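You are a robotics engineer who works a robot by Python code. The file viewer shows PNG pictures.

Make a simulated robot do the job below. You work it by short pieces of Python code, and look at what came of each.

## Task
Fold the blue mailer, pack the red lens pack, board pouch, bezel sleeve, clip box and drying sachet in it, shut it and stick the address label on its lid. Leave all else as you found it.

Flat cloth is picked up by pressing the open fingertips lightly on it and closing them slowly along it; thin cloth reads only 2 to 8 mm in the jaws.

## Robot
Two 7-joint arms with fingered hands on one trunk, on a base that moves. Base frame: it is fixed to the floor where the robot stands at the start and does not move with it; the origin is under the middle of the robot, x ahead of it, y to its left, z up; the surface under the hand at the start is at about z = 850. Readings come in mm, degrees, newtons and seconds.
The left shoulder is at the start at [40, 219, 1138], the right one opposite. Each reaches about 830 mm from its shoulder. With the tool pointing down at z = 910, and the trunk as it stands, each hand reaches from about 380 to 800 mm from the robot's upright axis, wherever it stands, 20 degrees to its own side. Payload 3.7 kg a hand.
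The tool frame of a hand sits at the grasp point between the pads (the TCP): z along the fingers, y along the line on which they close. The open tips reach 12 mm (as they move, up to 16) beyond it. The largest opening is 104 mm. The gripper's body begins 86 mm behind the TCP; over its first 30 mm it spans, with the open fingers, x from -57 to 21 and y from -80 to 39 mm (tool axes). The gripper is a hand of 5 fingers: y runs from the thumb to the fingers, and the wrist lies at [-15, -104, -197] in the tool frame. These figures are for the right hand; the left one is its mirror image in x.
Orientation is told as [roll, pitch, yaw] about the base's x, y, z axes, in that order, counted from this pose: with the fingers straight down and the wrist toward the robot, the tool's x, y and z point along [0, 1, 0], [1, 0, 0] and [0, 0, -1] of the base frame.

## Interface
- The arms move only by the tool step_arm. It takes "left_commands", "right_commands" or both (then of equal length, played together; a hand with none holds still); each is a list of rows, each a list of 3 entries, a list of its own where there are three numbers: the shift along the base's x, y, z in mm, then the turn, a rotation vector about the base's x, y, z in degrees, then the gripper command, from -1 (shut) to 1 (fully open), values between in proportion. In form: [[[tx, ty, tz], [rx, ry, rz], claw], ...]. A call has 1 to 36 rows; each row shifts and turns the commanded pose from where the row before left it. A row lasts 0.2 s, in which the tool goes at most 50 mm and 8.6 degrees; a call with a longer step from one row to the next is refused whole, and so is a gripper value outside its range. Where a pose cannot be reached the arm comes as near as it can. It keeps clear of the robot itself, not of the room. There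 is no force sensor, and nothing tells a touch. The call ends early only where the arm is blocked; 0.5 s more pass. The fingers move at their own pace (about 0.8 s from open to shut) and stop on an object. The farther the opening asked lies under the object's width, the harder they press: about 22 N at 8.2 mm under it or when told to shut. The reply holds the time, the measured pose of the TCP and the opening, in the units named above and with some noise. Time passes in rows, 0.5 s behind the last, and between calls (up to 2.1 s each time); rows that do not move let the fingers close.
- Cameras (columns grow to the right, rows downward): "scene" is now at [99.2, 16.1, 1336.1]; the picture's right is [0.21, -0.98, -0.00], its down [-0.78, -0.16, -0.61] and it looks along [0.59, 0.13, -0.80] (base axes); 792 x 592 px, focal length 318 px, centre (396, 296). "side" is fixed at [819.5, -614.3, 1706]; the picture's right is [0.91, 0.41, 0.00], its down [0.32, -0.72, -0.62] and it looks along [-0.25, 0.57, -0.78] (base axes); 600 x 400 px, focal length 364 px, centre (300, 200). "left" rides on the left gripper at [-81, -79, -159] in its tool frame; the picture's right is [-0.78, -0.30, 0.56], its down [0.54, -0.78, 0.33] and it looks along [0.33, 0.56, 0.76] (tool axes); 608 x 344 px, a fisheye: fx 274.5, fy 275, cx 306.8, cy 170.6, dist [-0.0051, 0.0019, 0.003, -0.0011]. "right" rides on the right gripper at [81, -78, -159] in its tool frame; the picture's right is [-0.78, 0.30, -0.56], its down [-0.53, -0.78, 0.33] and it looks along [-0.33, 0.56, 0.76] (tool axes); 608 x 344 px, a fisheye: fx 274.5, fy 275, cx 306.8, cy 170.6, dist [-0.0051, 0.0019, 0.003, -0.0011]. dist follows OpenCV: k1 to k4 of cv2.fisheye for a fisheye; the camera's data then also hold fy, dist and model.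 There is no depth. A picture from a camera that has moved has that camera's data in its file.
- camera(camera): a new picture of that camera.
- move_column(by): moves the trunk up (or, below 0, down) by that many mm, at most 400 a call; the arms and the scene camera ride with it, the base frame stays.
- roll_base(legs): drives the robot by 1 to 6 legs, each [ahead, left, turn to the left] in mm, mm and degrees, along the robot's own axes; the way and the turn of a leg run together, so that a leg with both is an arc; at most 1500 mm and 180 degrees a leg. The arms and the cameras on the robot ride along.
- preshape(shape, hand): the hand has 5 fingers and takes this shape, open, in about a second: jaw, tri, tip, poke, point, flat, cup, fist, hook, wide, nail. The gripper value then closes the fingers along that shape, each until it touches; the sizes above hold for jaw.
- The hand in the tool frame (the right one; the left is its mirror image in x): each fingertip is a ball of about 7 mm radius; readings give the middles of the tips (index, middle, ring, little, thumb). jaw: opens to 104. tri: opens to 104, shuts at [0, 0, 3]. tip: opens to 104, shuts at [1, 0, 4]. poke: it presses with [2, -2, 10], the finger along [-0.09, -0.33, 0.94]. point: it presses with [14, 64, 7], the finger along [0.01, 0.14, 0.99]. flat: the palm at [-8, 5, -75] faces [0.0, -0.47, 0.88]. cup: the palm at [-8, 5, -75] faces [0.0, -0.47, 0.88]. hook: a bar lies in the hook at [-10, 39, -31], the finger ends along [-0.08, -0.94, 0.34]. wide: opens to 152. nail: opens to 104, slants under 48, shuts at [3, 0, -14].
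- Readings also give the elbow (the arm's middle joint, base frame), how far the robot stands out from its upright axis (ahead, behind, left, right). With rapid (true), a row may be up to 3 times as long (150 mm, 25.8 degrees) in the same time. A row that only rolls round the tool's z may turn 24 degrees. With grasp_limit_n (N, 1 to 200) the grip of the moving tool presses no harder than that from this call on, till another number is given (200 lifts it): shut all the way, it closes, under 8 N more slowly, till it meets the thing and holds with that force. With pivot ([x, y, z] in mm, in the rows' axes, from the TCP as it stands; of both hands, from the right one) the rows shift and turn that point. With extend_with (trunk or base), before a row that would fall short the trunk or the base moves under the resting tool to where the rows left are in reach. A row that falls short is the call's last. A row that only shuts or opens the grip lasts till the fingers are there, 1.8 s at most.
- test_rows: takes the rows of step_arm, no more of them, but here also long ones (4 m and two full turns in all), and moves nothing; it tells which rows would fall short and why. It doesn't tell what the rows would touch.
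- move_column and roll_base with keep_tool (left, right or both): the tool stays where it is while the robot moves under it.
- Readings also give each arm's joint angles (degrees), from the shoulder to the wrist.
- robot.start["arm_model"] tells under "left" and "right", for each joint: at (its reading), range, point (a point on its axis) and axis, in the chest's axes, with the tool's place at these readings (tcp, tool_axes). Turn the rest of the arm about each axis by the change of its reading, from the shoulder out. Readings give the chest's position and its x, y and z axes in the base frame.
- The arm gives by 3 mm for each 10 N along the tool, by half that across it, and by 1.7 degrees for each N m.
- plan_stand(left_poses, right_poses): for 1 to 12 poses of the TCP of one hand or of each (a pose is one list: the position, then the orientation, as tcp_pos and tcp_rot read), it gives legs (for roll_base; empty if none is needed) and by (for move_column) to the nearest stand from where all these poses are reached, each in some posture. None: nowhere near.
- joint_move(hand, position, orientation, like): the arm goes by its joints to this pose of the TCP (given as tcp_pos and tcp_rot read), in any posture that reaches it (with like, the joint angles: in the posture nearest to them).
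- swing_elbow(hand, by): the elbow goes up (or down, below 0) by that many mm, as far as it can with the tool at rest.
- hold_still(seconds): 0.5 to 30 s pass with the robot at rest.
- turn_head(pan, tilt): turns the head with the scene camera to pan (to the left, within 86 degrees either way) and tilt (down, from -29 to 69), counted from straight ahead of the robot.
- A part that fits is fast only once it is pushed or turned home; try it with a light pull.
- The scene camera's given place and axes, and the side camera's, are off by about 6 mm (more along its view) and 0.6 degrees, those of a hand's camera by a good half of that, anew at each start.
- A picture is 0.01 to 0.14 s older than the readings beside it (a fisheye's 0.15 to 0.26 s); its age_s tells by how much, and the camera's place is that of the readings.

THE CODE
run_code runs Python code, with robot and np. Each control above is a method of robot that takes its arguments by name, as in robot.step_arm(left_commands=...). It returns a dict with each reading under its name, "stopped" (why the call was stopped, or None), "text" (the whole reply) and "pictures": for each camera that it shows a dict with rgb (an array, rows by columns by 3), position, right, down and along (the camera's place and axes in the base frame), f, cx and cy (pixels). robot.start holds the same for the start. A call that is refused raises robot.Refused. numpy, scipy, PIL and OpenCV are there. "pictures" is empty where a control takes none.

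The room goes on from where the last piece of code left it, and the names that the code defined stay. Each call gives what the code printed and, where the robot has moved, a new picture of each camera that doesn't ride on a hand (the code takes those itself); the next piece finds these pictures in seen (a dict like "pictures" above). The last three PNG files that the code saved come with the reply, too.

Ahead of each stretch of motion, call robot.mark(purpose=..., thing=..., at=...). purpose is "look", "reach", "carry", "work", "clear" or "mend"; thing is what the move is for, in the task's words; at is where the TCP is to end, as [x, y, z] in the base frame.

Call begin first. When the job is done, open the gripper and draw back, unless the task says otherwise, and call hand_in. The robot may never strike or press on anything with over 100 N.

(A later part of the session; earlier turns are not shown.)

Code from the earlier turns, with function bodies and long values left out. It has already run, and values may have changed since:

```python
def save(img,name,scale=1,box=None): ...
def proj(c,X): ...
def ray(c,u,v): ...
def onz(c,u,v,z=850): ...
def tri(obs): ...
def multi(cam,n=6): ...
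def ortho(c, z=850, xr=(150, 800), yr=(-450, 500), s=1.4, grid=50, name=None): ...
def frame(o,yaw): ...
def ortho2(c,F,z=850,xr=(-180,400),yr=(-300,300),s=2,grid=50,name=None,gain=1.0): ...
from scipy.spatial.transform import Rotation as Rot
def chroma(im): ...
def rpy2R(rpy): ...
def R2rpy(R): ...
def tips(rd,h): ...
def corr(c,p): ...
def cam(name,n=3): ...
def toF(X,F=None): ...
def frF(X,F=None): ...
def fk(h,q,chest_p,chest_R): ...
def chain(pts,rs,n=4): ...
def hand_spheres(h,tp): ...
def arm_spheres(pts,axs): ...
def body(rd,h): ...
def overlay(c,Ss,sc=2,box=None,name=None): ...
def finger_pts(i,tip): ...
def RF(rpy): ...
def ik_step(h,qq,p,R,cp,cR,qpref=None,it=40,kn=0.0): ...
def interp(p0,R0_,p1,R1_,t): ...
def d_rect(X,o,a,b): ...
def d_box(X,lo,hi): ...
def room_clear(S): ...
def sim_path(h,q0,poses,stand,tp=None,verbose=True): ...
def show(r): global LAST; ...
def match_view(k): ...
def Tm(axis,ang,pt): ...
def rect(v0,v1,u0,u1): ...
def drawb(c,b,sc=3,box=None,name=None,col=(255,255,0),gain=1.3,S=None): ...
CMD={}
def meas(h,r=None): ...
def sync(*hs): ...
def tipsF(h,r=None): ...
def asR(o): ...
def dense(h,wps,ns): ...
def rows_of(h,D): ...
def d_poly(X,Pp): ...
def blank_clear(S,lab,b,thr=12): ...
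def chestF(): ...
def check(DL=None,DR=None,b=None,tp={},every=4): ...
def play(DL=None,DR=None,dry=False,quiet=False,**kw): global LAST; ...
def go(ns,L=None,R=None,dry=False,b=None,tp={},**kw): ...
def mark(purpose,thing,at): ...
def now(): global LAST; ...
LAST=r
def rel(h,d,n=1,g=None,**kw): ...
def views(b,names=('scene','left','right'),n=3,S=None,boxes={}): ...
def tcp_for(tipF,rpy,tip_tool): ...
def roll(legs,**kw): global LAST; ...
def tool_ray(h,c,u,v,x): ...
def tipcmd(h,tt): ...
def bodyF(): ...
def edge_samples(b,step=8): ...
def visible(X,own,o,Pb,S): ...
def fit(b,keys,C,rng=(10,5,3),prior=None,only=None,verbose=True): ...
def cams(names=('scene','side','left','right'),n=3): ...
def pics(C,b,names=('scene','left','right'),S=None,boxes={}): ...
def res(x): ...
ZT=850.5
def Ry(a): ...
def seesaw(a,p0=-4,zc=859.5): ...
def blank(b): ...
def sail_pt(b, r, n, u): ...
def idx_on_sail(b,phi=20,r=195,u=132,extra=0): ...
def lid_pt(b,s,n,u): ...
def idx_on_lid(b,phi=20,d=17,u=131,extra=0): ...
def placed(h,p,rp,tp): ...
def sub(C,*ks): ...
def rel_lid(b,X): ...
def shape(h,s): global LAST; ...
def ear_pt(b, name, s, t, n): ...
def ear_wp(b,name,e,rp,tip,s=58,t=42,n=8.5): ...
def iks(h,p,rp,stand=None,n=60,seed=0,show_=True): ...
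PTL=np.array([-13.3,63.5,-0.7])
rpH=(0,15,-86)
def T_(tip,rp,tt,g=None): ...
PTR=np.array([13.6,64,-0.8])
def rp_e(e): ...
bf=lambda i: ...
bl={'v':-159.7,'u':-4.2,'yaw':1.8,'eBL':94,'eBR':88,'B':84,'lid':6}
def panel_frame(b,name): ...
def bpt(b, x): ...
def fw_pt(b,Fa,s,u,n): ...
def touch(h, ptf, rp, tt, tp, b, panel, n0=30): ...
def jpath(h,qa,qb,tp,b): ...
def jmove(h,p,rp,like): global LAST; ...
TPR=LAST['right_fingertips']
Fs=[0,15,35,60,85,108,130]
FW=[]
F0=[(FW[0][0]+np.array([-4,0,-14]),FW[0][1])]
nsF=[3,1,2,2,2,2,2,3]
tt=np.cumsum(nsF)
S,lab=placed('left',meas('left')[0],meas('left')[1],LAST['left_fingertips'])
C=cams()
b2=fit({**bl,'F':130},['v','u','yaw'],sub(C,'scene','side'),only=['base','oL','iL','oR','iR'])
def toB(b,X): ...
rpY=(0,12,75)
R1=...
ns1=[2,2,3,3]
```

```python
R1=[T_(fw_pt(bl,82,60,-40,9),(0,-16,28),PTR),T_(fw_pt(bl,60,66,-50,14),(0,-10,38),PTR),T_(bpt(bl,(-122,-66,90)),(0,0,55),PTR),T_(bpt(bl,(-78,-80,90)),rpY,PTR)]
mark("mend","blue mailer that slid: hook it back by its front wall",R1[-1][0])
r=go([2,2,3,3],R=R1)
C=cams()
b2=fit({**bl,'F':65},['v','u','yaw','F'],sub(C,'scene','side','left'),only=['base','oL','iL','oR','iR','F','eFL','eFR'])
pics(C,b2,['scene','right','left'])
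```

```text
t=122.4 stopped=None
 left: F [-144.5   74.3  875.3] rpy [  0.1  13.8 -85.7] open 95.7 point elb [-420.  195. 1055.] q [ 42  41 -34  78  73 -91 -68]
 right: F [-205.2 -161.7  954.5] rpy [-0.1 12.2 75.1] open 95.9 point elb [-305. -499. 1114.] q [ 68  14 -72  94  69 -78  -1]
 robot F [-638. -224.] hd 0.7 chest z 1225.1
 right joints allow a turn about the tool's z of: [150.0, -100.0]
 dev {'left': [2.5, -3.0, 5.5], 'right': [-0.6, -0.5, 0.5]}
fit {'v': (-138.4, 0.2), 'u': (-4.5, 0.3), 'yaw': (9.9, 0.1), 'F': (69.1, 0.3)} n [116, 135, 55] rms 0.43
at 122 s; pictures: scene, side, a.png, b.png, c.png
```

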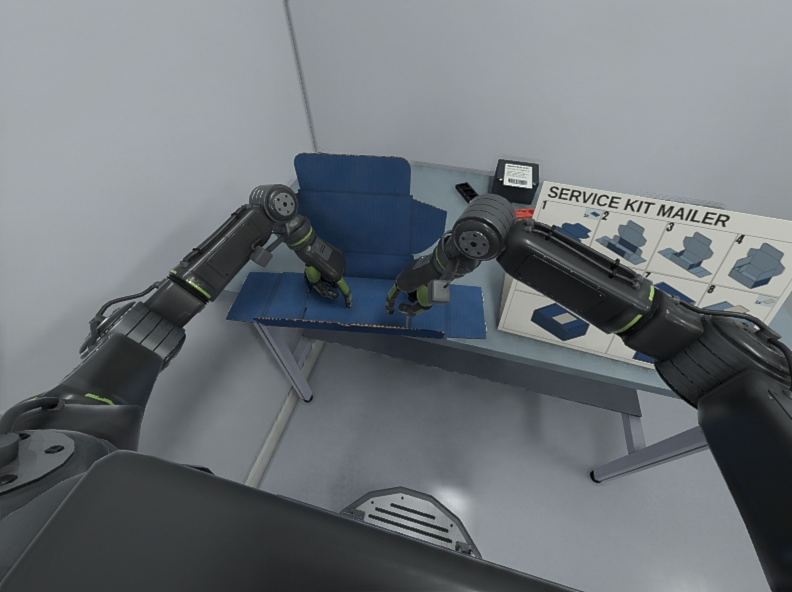

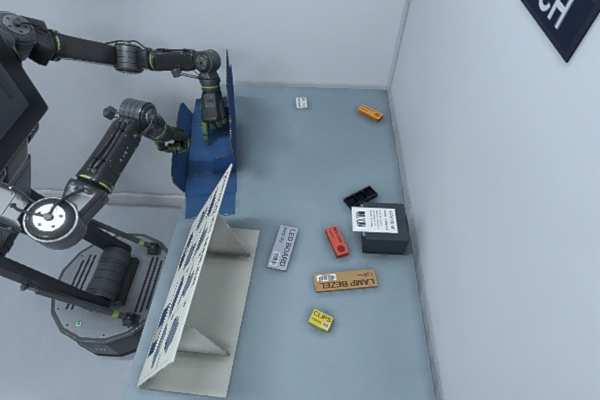

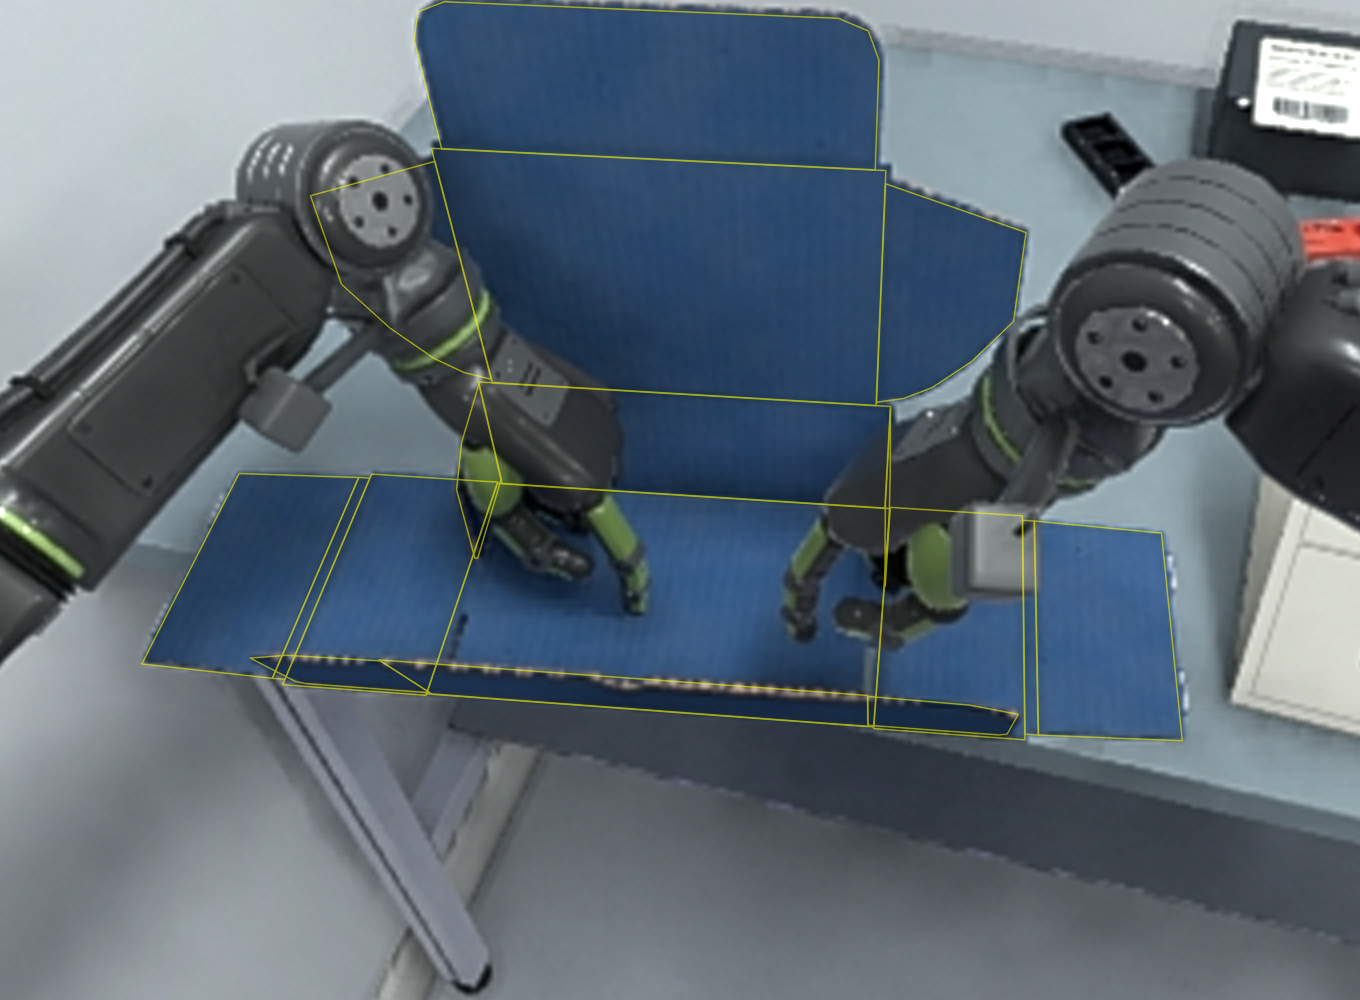

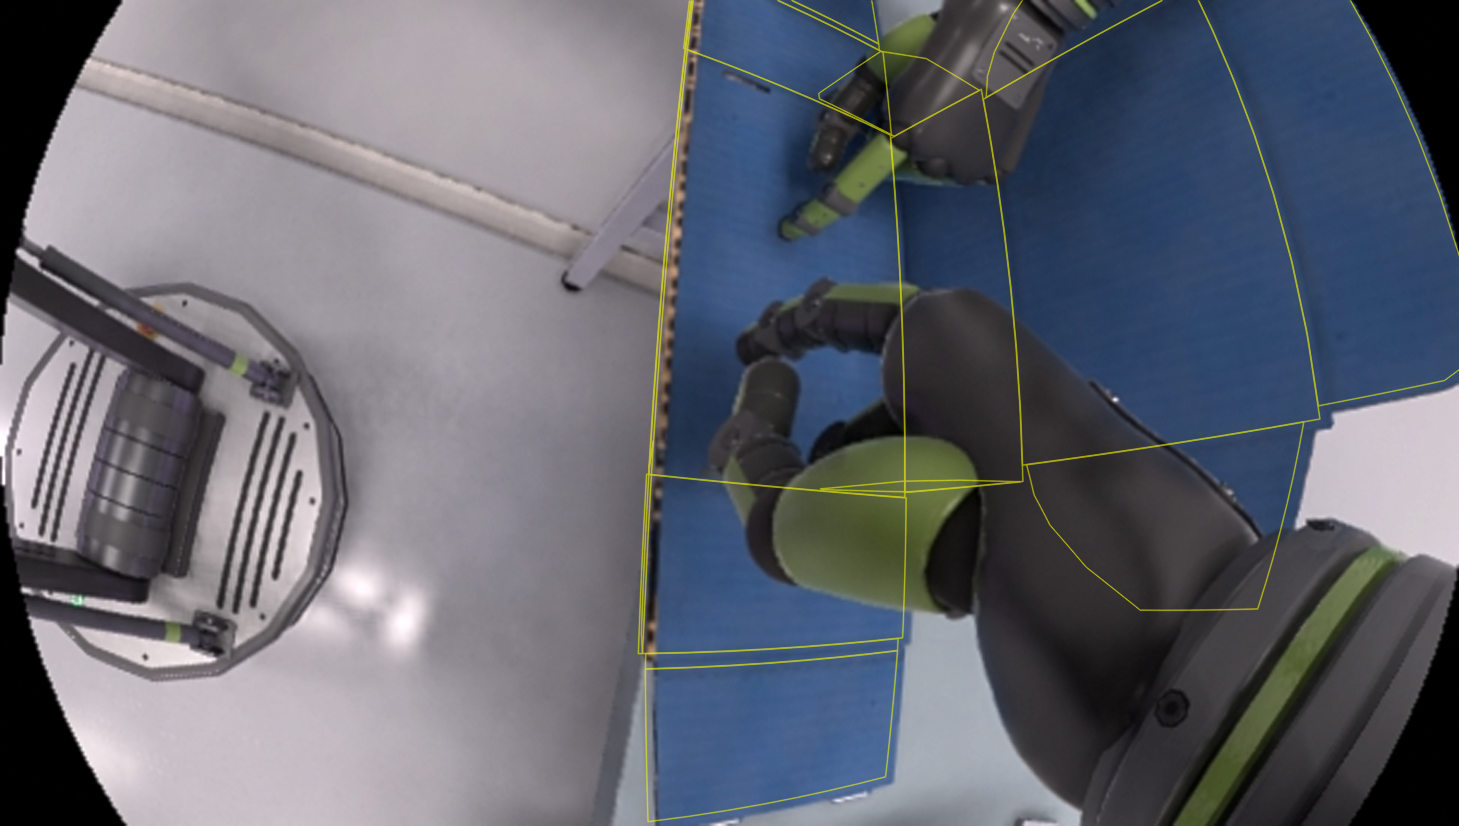

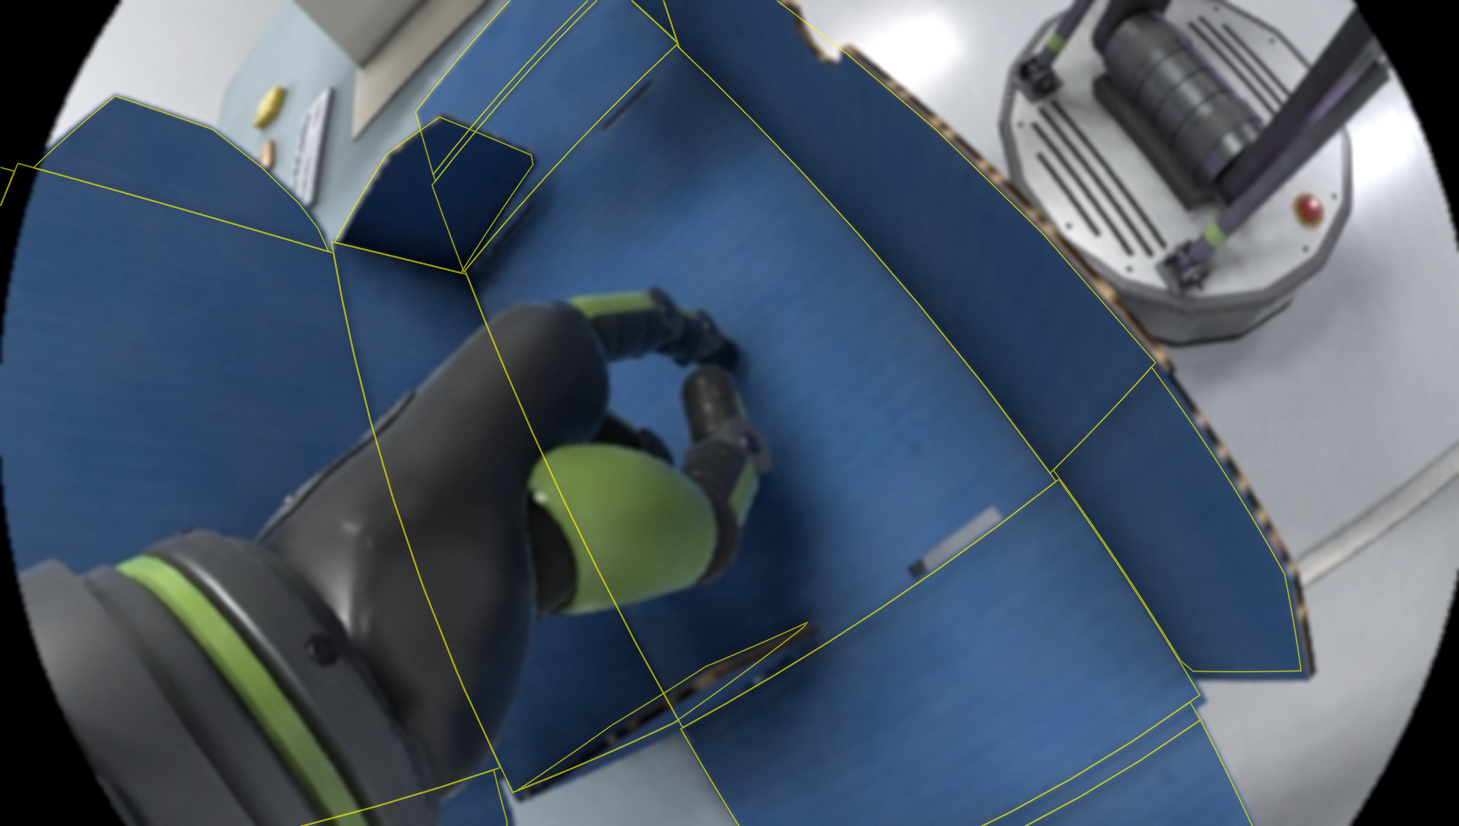

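```python
bl.update({'v':-138.4,'u':-4.5,'yaw':9.9,'F':69})
bt={**bl,'v':-156,'u':-4,'yaw':0}
l0=CMD['left'][0]
rpH2=(0,15,-88)
XL=[(l0+np.array([1,-1,14]),rpH),T_((-200,15,867),rpH2,PTL),T_((-212,15,866),rpH2,PTL),T_((-229,15,866),rpH2,PTL),T_((-205,15,872),rpH2,PTL),T_((-156,15,872),rpH2,PTL),T_((-154,15,866),rpH2,PTL)]
rpZ=(0,2,62)
XR=[T_(bpt(bl,(-66,-78,55)),rpY,PTR),T_(bpt(bl,(-62,-78,16)),rpY,PTR),T_((-210,-92,866),rpY,PTR),T_((-229,-92,866),rpY,PTR),T_((-232,-80,935),(0,8,70),PTR),T_((-268,-50,946),rpZ,PTR),T_(fw_pt(bt,66,68,-30,16),rpZ,PTR)]
nsX=[2,3,2,3,3,2,2]; tt=np.cumsum(nsX)
def bf(i):
    a=np.clip((i+1-tt[1])/(tt[3]-tt[1]),0,1); return {**bl,'v':-138.4+a*(-156+138.4),'yaw':9.9*(1-a)}
go(nsX,L=XL,R=XR,dry=True,b=bf)
```

```text
row 0 left {'base': (5, 'f0')}
  row 4 left {'base': (8, 'f0')}
  row 4 right {'base': (7, 'f0'), 'F': (7, 'f4'), 'eFR': (4, 'f4')}
  row 8 left {'base': (7, 'f0'), 'F': (0, 'f0')}
  row 8 right {'base': (6, 'f0'), 'F': (-2, 'f0'), 'eFR': (0, 'f4')}
  row 16 left {'base': (7, 'f0')}
  row 16 right {'F': (7, 'f0')}
 check {'ltable': (6, 0), 'rtable': (10, 4)} {'left': [45, 40, -35, 77, 73, -93, -69], 'right': [56, 10, -79, 109, 41, -73, 31]}
 max step {'left_commands': (27, np.float64(0.7)), 'right_commands': (31, np.float64(5.0))}
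 test: ['every row is in reach']
at 122 s; pictures: scene, side
```

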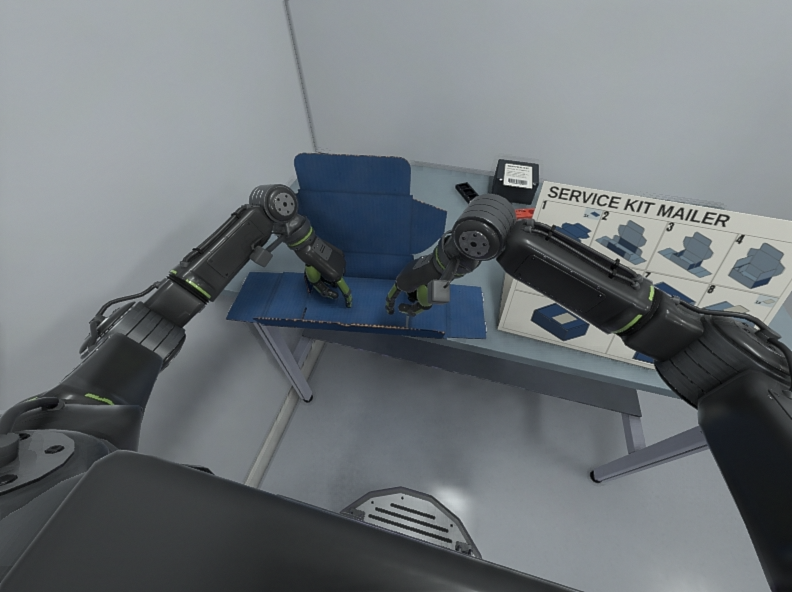

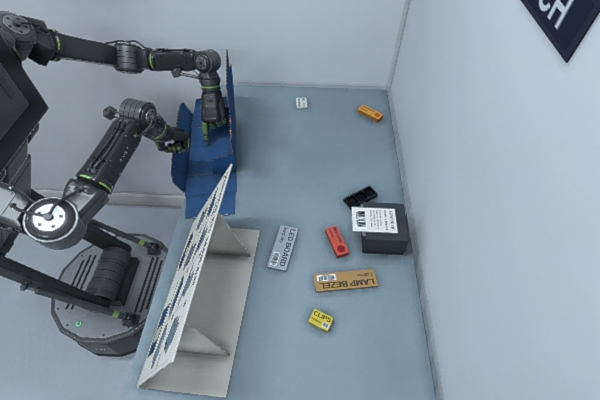

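```python
rpY2=(0,12,90)
XR=[T_(bpt(bl,(-66,-78,55)),(0,12,88),PTR),T_(bpt(bl,(-62,-78,16)),rpY2,PTR),T_((-210,-92,866),rpY2,PTR),T_((-229,-92,866),rpY2,PTR),T_((-228,-82,936),(0,8,80),PTR),T_((-270,-52,948),(0,4,66),PTR),T_(fw_pt(bt,66,68,-30,18),rpZ,PTR)]
XL[-1]=T_((-153,15,856),rpH2,PTL)
mark("mend","blue mailer that slid: hook it back by its front wall",XR[3][0])
r=go(nsX,L=XL,R=XR)
C=cams()
b2=fit(bt,['v','u','yaw','F'],sub(C,'scene','side','left'),only=['base','oL','iL','oR','iR','F','eFL','eFR'])
pics(C,b2,['scene','right','left'])
print('R tip',toB(b2,tipsF('right')[0]).round(1),'L tip',toB(b2,tipsF('left')[0]).round(1))
```

```text
t=126.4 stopped=None
 left: F [-141.7   76.7  874.5] rpy [  0.   14.4 -88.3] open 95.7 point elb [-416.  190. 1055.] q [ 44  40 -35  76  73 -93 -70]
 right: F [-296.   -97.4  909. ] rpy [-0.2  2.2 62.1] open 95.9 point elb [-336. -477. 1049.] q [ 55  10 -79 110  41 -74  31]
 robot F [-638. -224.] hd 0.7 chest z 1224.5
 left joints allow a turn about the tool's z of: [110.0, -150.0]
 right joints allow a turn about the tool's z of: [60.0, -140.0]
 dev {'left': [0.1, -0.2, 2.7], 'right': [-1.4, -0.5, 1.3]}
fit {'v': (-159.3, 0.3), 'u': (-9.3, 0.5), 'yaw': (3.6, 0.1), 'F': (67.4, 0.3)} n [56, 154, 53] rms 0.34
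R tip [-120.5  -19.4   55. ] L tip [ 6.9 24.4  6.6]
at 126 s; pictures: scene, side, a.png, b.png, c.png
```

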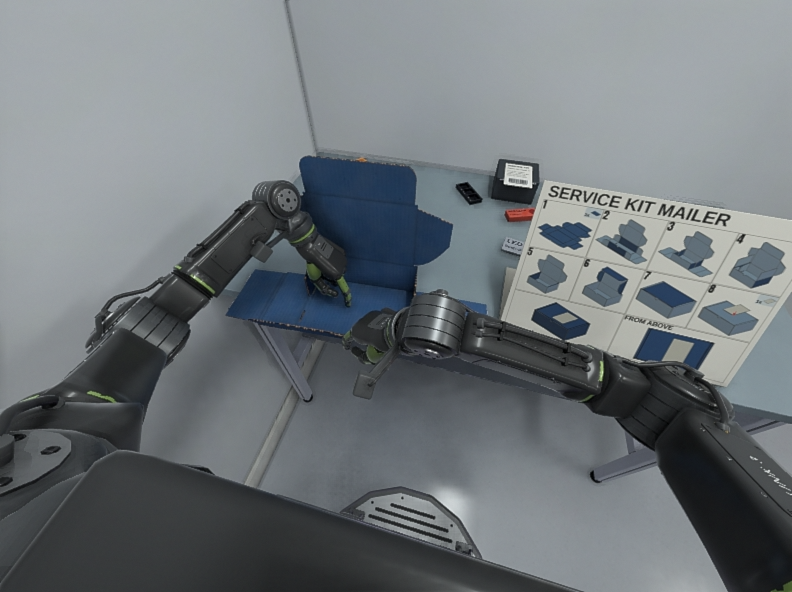

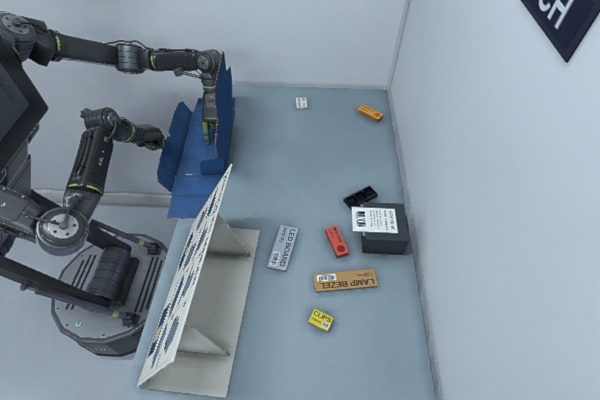

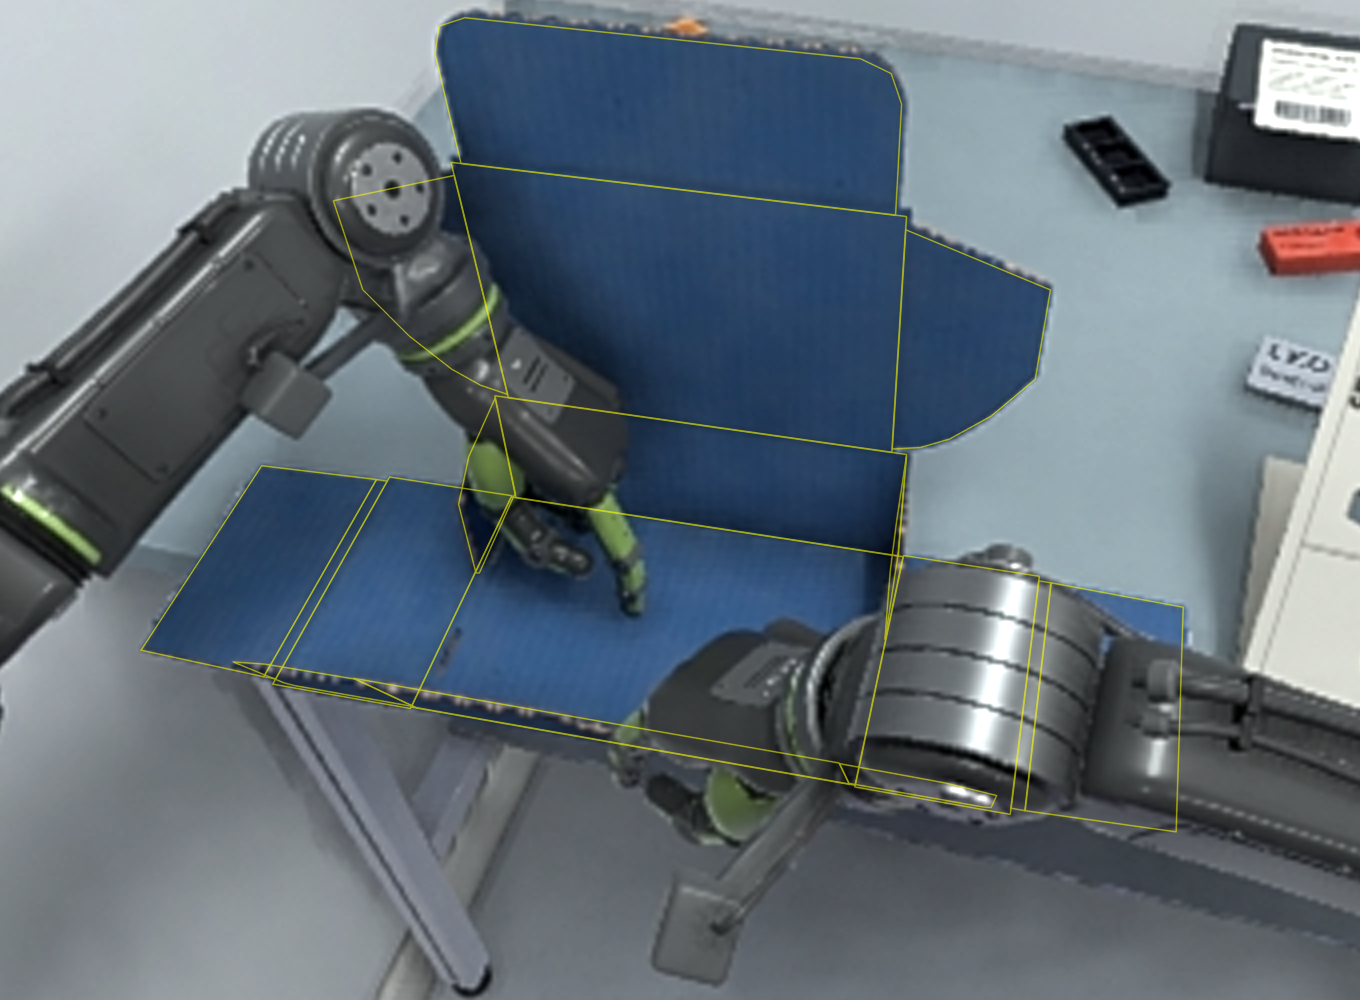

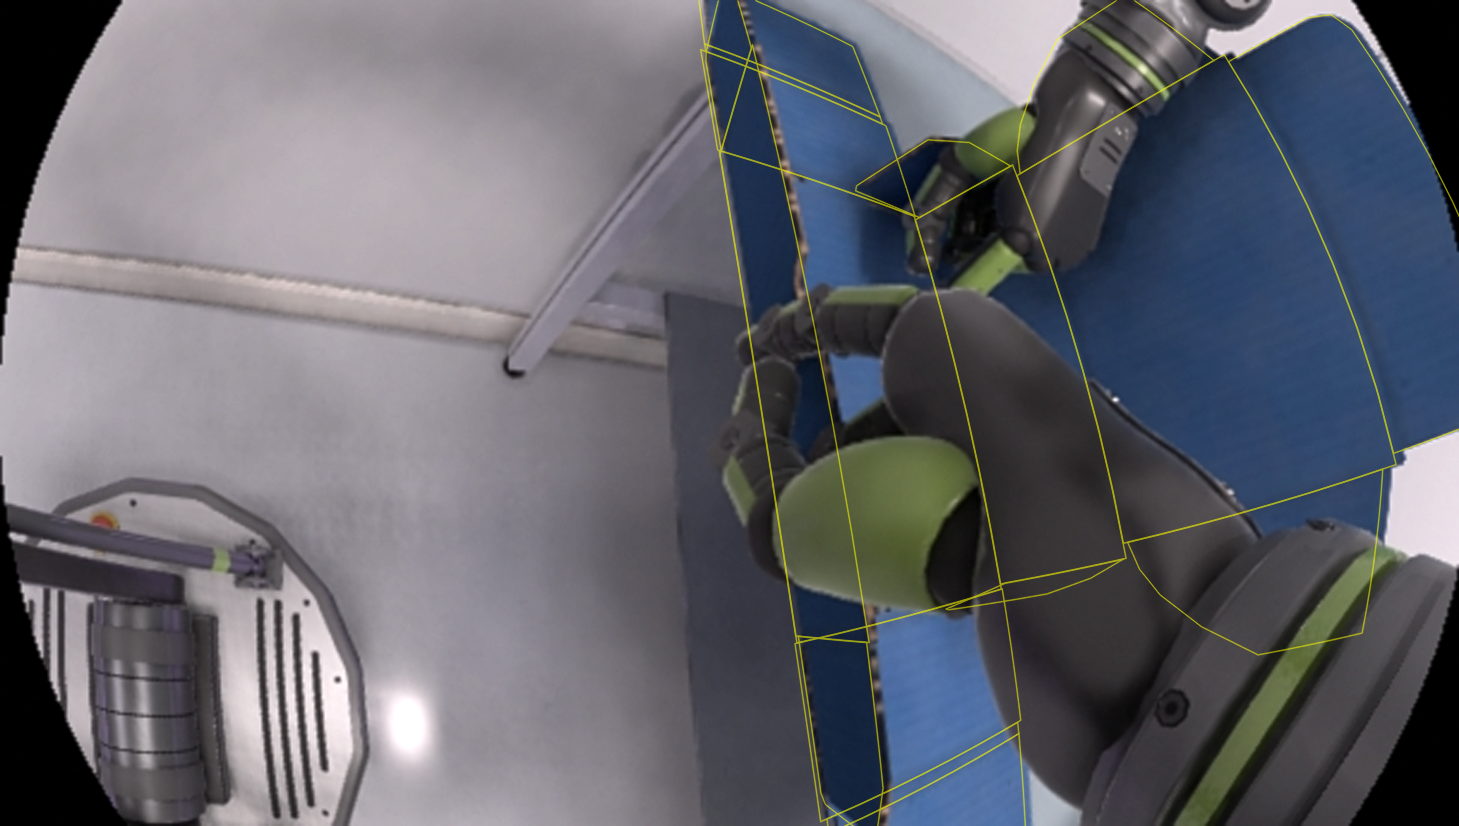

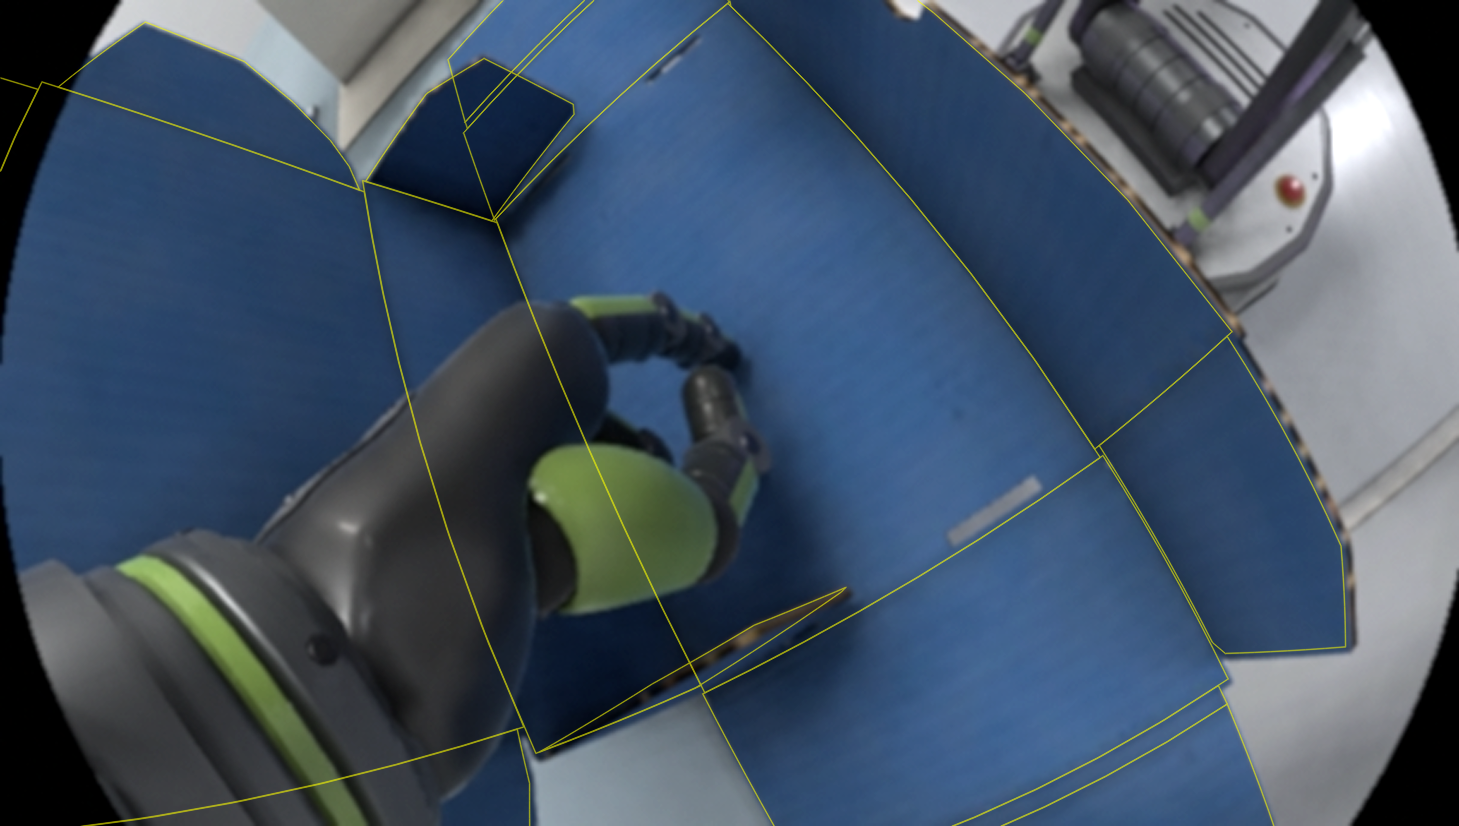

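```python
bl.update({'v':-159.3,'u':-9.0,'yaw':3.6,'F':68})
TPR=LAST['right_fingertips']; print(TPR[0])
Fs=[68,85,100,114,127]
FW=[]
for Fa in Fs:
    p,n,l=touch('right',lambda n:fw_pt(bl,Fa,66,-21,n),rpZ,PTR,TPR,{**bl,'F':Fa},'F')
    if Fa>=100: p=tcp_for(fw_pt(bl,Fa,66,-21,8),rpZ,PTR)
    FW.append((p,rpZ)); print(Fa,p.round(1),n,l)
LP=T_((-153,15,848.5),rpH2,PTL)
nsF=[3,2,2,2,3]; tt=np.cumsum(nsF)
go(nsF,L=[LP]*5,R=FW,dry=True,b=lambda i:{**bl,'F':float(np.interp(i+1,tt,Fs))})
mark("work","front wall of the mailer",FW[-1][0])
r=go(nsF,L=[LP]*5,R=FW)
C=cams()
b2=fit({**bl,'F':125},['v','u','yaw'],sub(C,'scene','side'),only=['base','oL','iL','oR','iR','lid','tuck','wR'])
pics(C,b2,['scene','right','left'])
print('R tip',toB(b2,tipsF('right')[0]).round(1),'L tip',toB(b2,tipsF('left')[0]).round(1),LAST['left_fingertips'][0],LAST['right_fingertips'][0])
```

```text
[13.0, 62.4, 0.1]
68 [-288.1  -99.9  909.6] 12.0 f0
85 [-266.6  -98.5  917.9] 8.5 f0
100 [-248.8  -97.4  919.3] 8.0 f0
114 [-232.9  -96.4  916.5] 8.5 f0
127 [-219.1  -95.6  910.5] 8.5 f0
  row 0 left {'base': (-8, 'f0'), 'B': (8, 'f3'), 'lid': (5, 'palm'), 'tuck': (8, 'wrist'), 'eBL': (10, 'f4'), 'wL': (4, 'arm')}
  row 0 right {'F': (5, 'f0')}
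  row 4 left {'base': (-4, 'f0'), 'B': (7, 'f3'), 'lid': (4, 'palm'), 'tuck': (8, 'wrist'), 'eBL': (9, 'f4'), 'wL': (2, 'arm')}
  row 4 right {'F': (0, 'f0')}
  row 8 left {'base': (-4, 'f0'), 'B': (7, 'f3'), 'lid': (4, 'palm'), 'tuck': (8, 'wrist'), 'eBL': (9, 'f4'), 'wL': (2, 'arm')}
  row 8 right {'F': (-1, 'f0')}
  row 11 left {'base': (-4, 'f0'), 'B': (7, 'f3'), 'lid': (4, 'palm'), 'tuck': (8, 'wrist'), 'eBL': (9, 'f4'), 'wL': (2, 'arm')}
  row 11 right {'F': (-1, 'f0')}
 check {'ltable': (-10, 11), 'hands': (53, 11)} {'left': [44, 39, -35, 75, 72, -91, -71], 'right': [59, 9, -75, 95, 49, -67, 19]}
 max step {'left_commands': (4, np.float64(0.0)), 'right_commands': (13, np.float64(0.0))}
 test: ['every row is in reach']
t=129.3 stopped=None
 left: F [-138.8   76.9  874.5] rpy [ -0.   12.9 -88.4] open 0.2 point elb [-412.  192. 1056.] q [ 44  39 -34  74  74 -92 -72]
 right: F [-220.4  -96.6  911.2] rpy [-0.1  2.1 62.6] open 0.0 point elb [-322. -471. 1070.] q [ 60   9 -76  95  50 -67  19]
 robot F [-638. -224.] hd 0.7 chest z 1225.4
 left joints allow a turn about the tool's z of: [110.0, -130.0]
 right joints allow a turn about the tool's z of: [120.0, -100.0]
 dev {'left': [3.1, -0.1, 10.2], 'right': [-1.3, -1.1, 0.7]}
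fit {'v': (-155.4, 0.3), 'u': (-11.4, 0.4), 'yaw': (4.1, 0.1)} n [109, 189] rms 0.51
R tip [-50.  -18.9  57.1] L tip [ 7.2 25.7  9.3] [-13.0, 63.3, -0.4] [14.3, 63.4, 0.3]
at 129 s; pictures: scene, side, a.png, b.png, c.png
```

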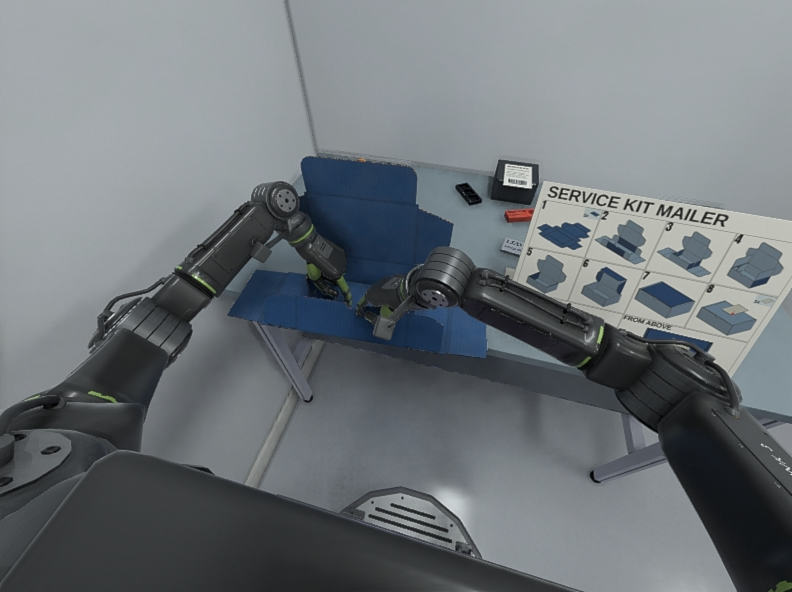

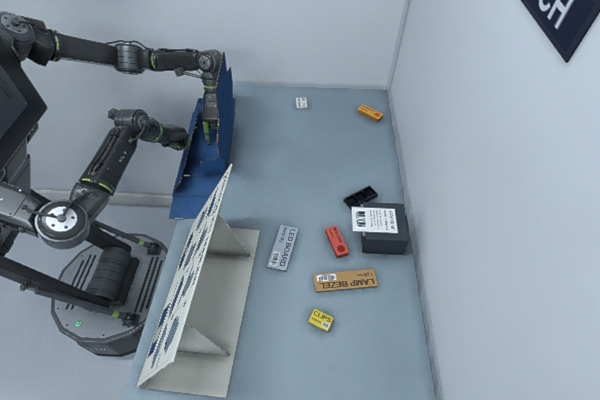

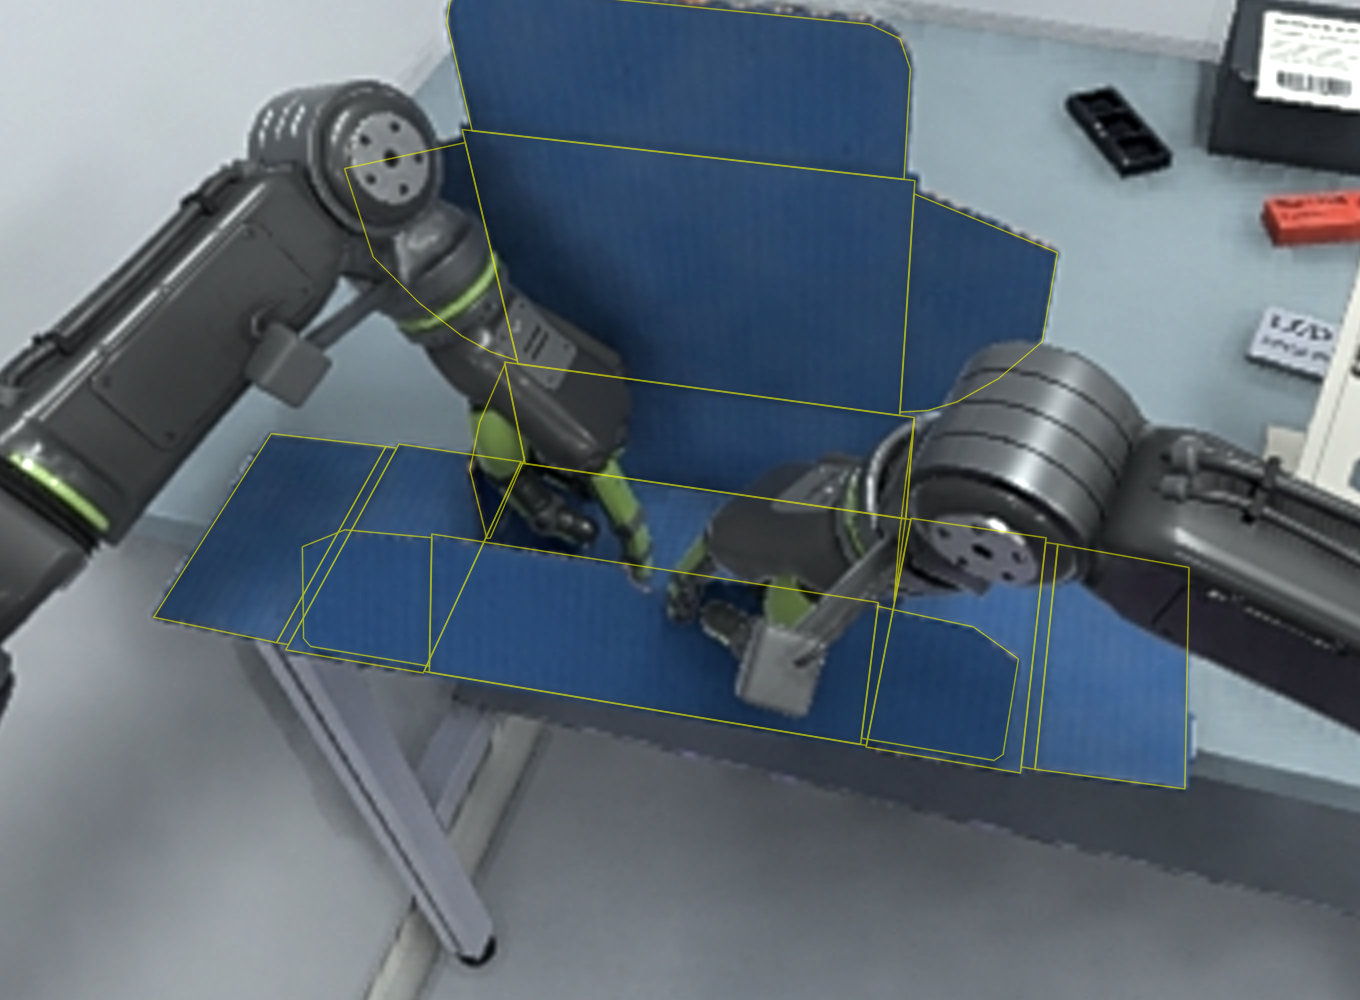

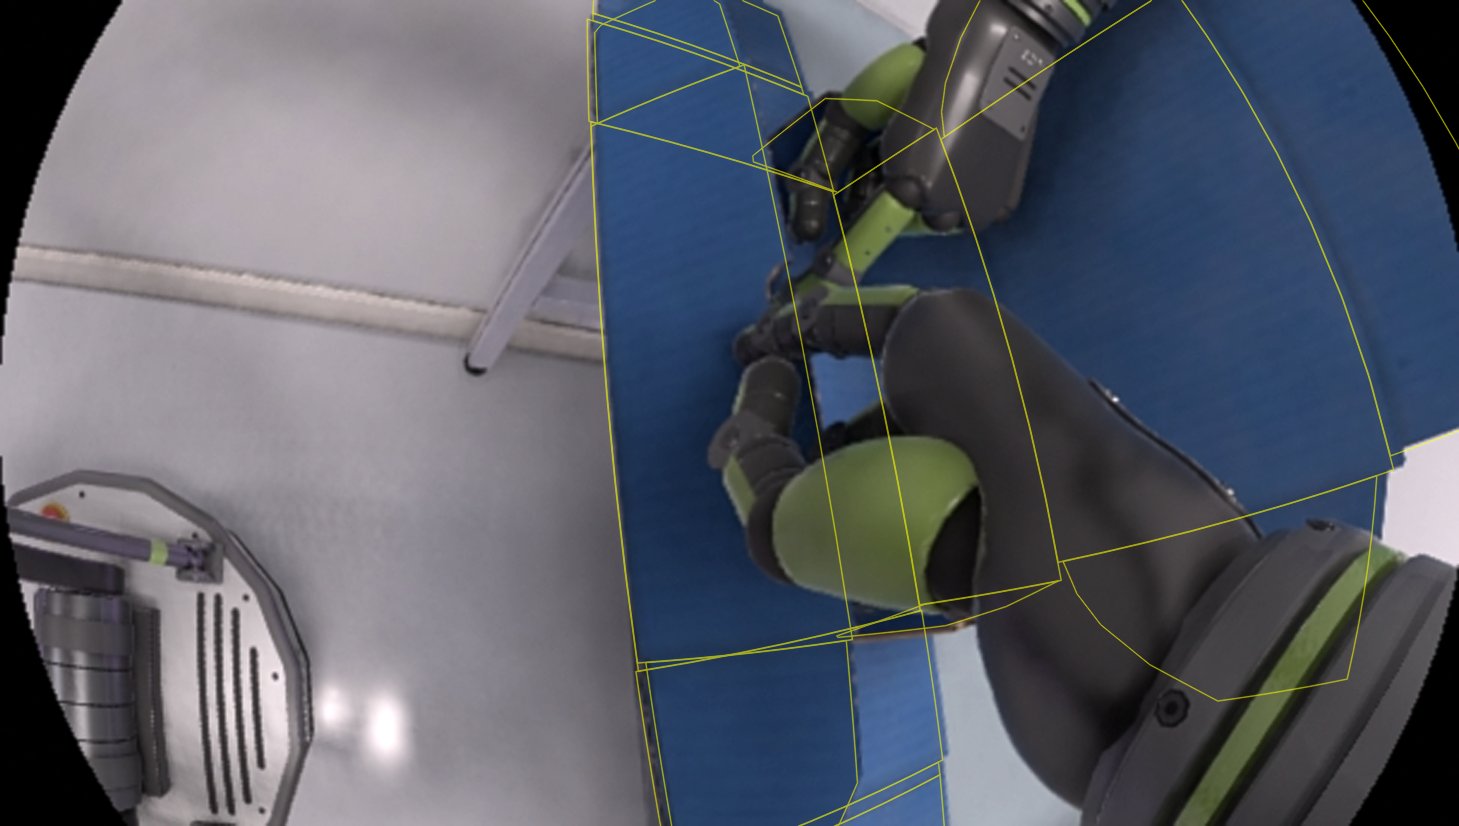

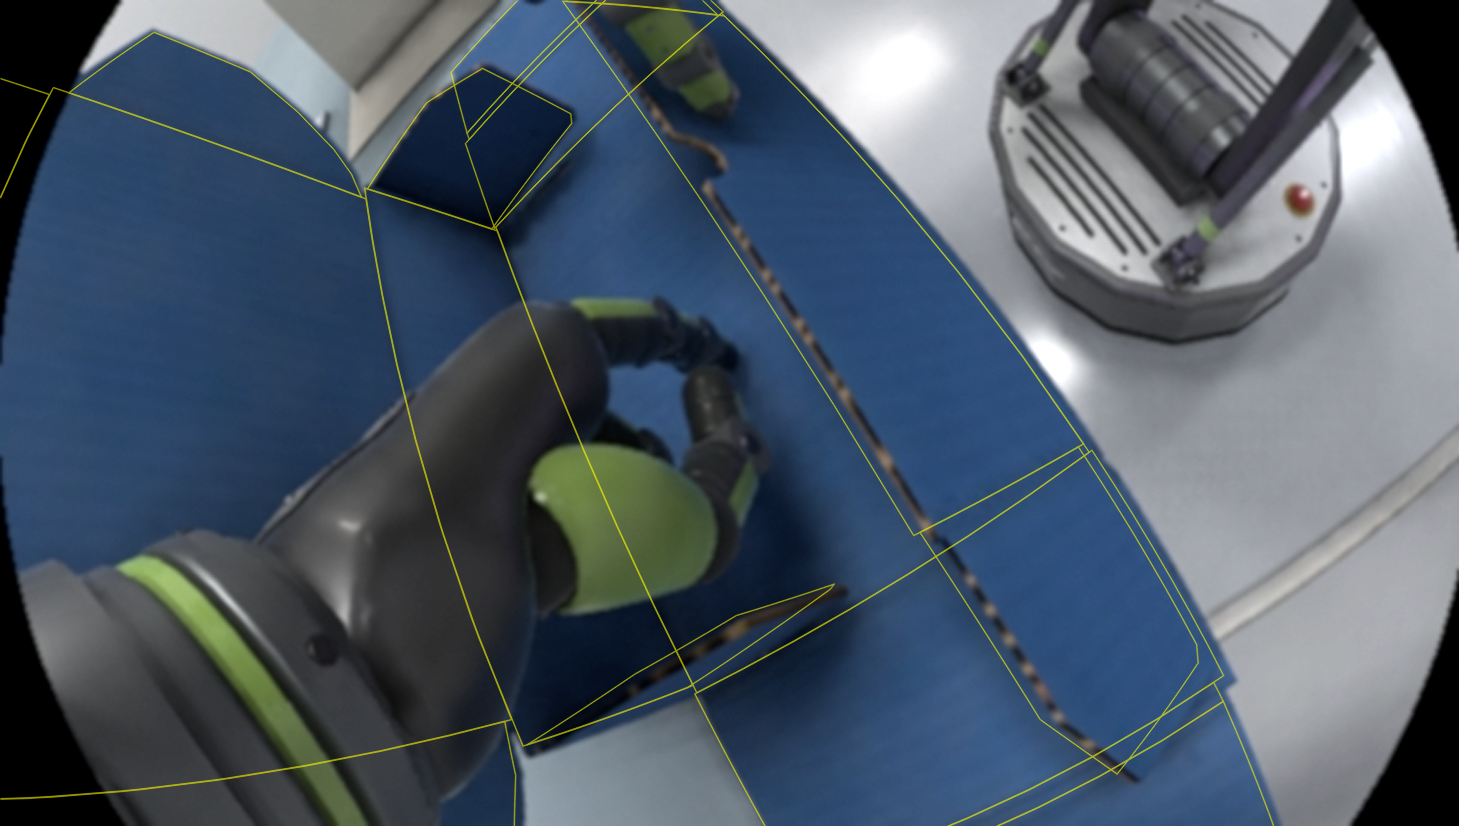

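```python
bl.update({'v':-156.5,'u':-10.5,'yaw':4.0,'F':87})
rpE=(0,8,66)
Wr=[T_(fw_pt(bl,104,66,-21,8),rpZ,PTR),T_(fw_pt(bl,82,64,-24,10),rpZ,PTR),T_(fw_pt(bl,80,58,-60,18),(0,4,63),PTR),ear_wp(bl,'eFR',0,rpE,PTR,58,47,22)]
LP=T_((-153,15,852),rpH2,PTL)
mark("reach","right front ear of the mailer",Wr[-1][0])
r=go([2,2,2,4],R=Wr,L=[(None,None),(None,None),LP,LP])
C=cams()
b2=fit(bl,['v','u','yaw','F'],sub(C,'scene','side','right','left'),only=['base','oL','iL','oR','iR','F','eFL','eFR'])
pics(C,b2,['scene','right','left'])
```

```text
t=132.5 stopped=None
 left: F [-138.4   77.   875. ] rpy [  0.1  13.6 -88. ] open 95.8 point elb [-416.  191. 1060.] q [ 44  40 -34  75  74 -92 -71]
 right: F [-257.4 -254.   904.4] rpy [-0.1  8.  65.9] open 96.1 point elb [-364. -609. 1084.] q [ 58  35 -75 117  59 -69  11]
 robot F [-638. -224.] hd 0.7 chest z 1225.5
 left joints allow a turn about the tool's z of: [110.0, -280.0]
 right joints allow a turn about the tool's z of: [70.0, -190.0]
 dev {'left': [3.4, 0.0, 7.2], 'right': [1.0, 1.6, -1.0]}
fit {'v': (-156.0, 0.2), 'u': (-11.3, 0.4), 'yaw': (4.4, 0.1), 'F': (80.6, 0.2)} n [103, 154, 39, 54] rms 0.49
at 133 s; pictures: scene, side, a.png, b.png, c.png
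```

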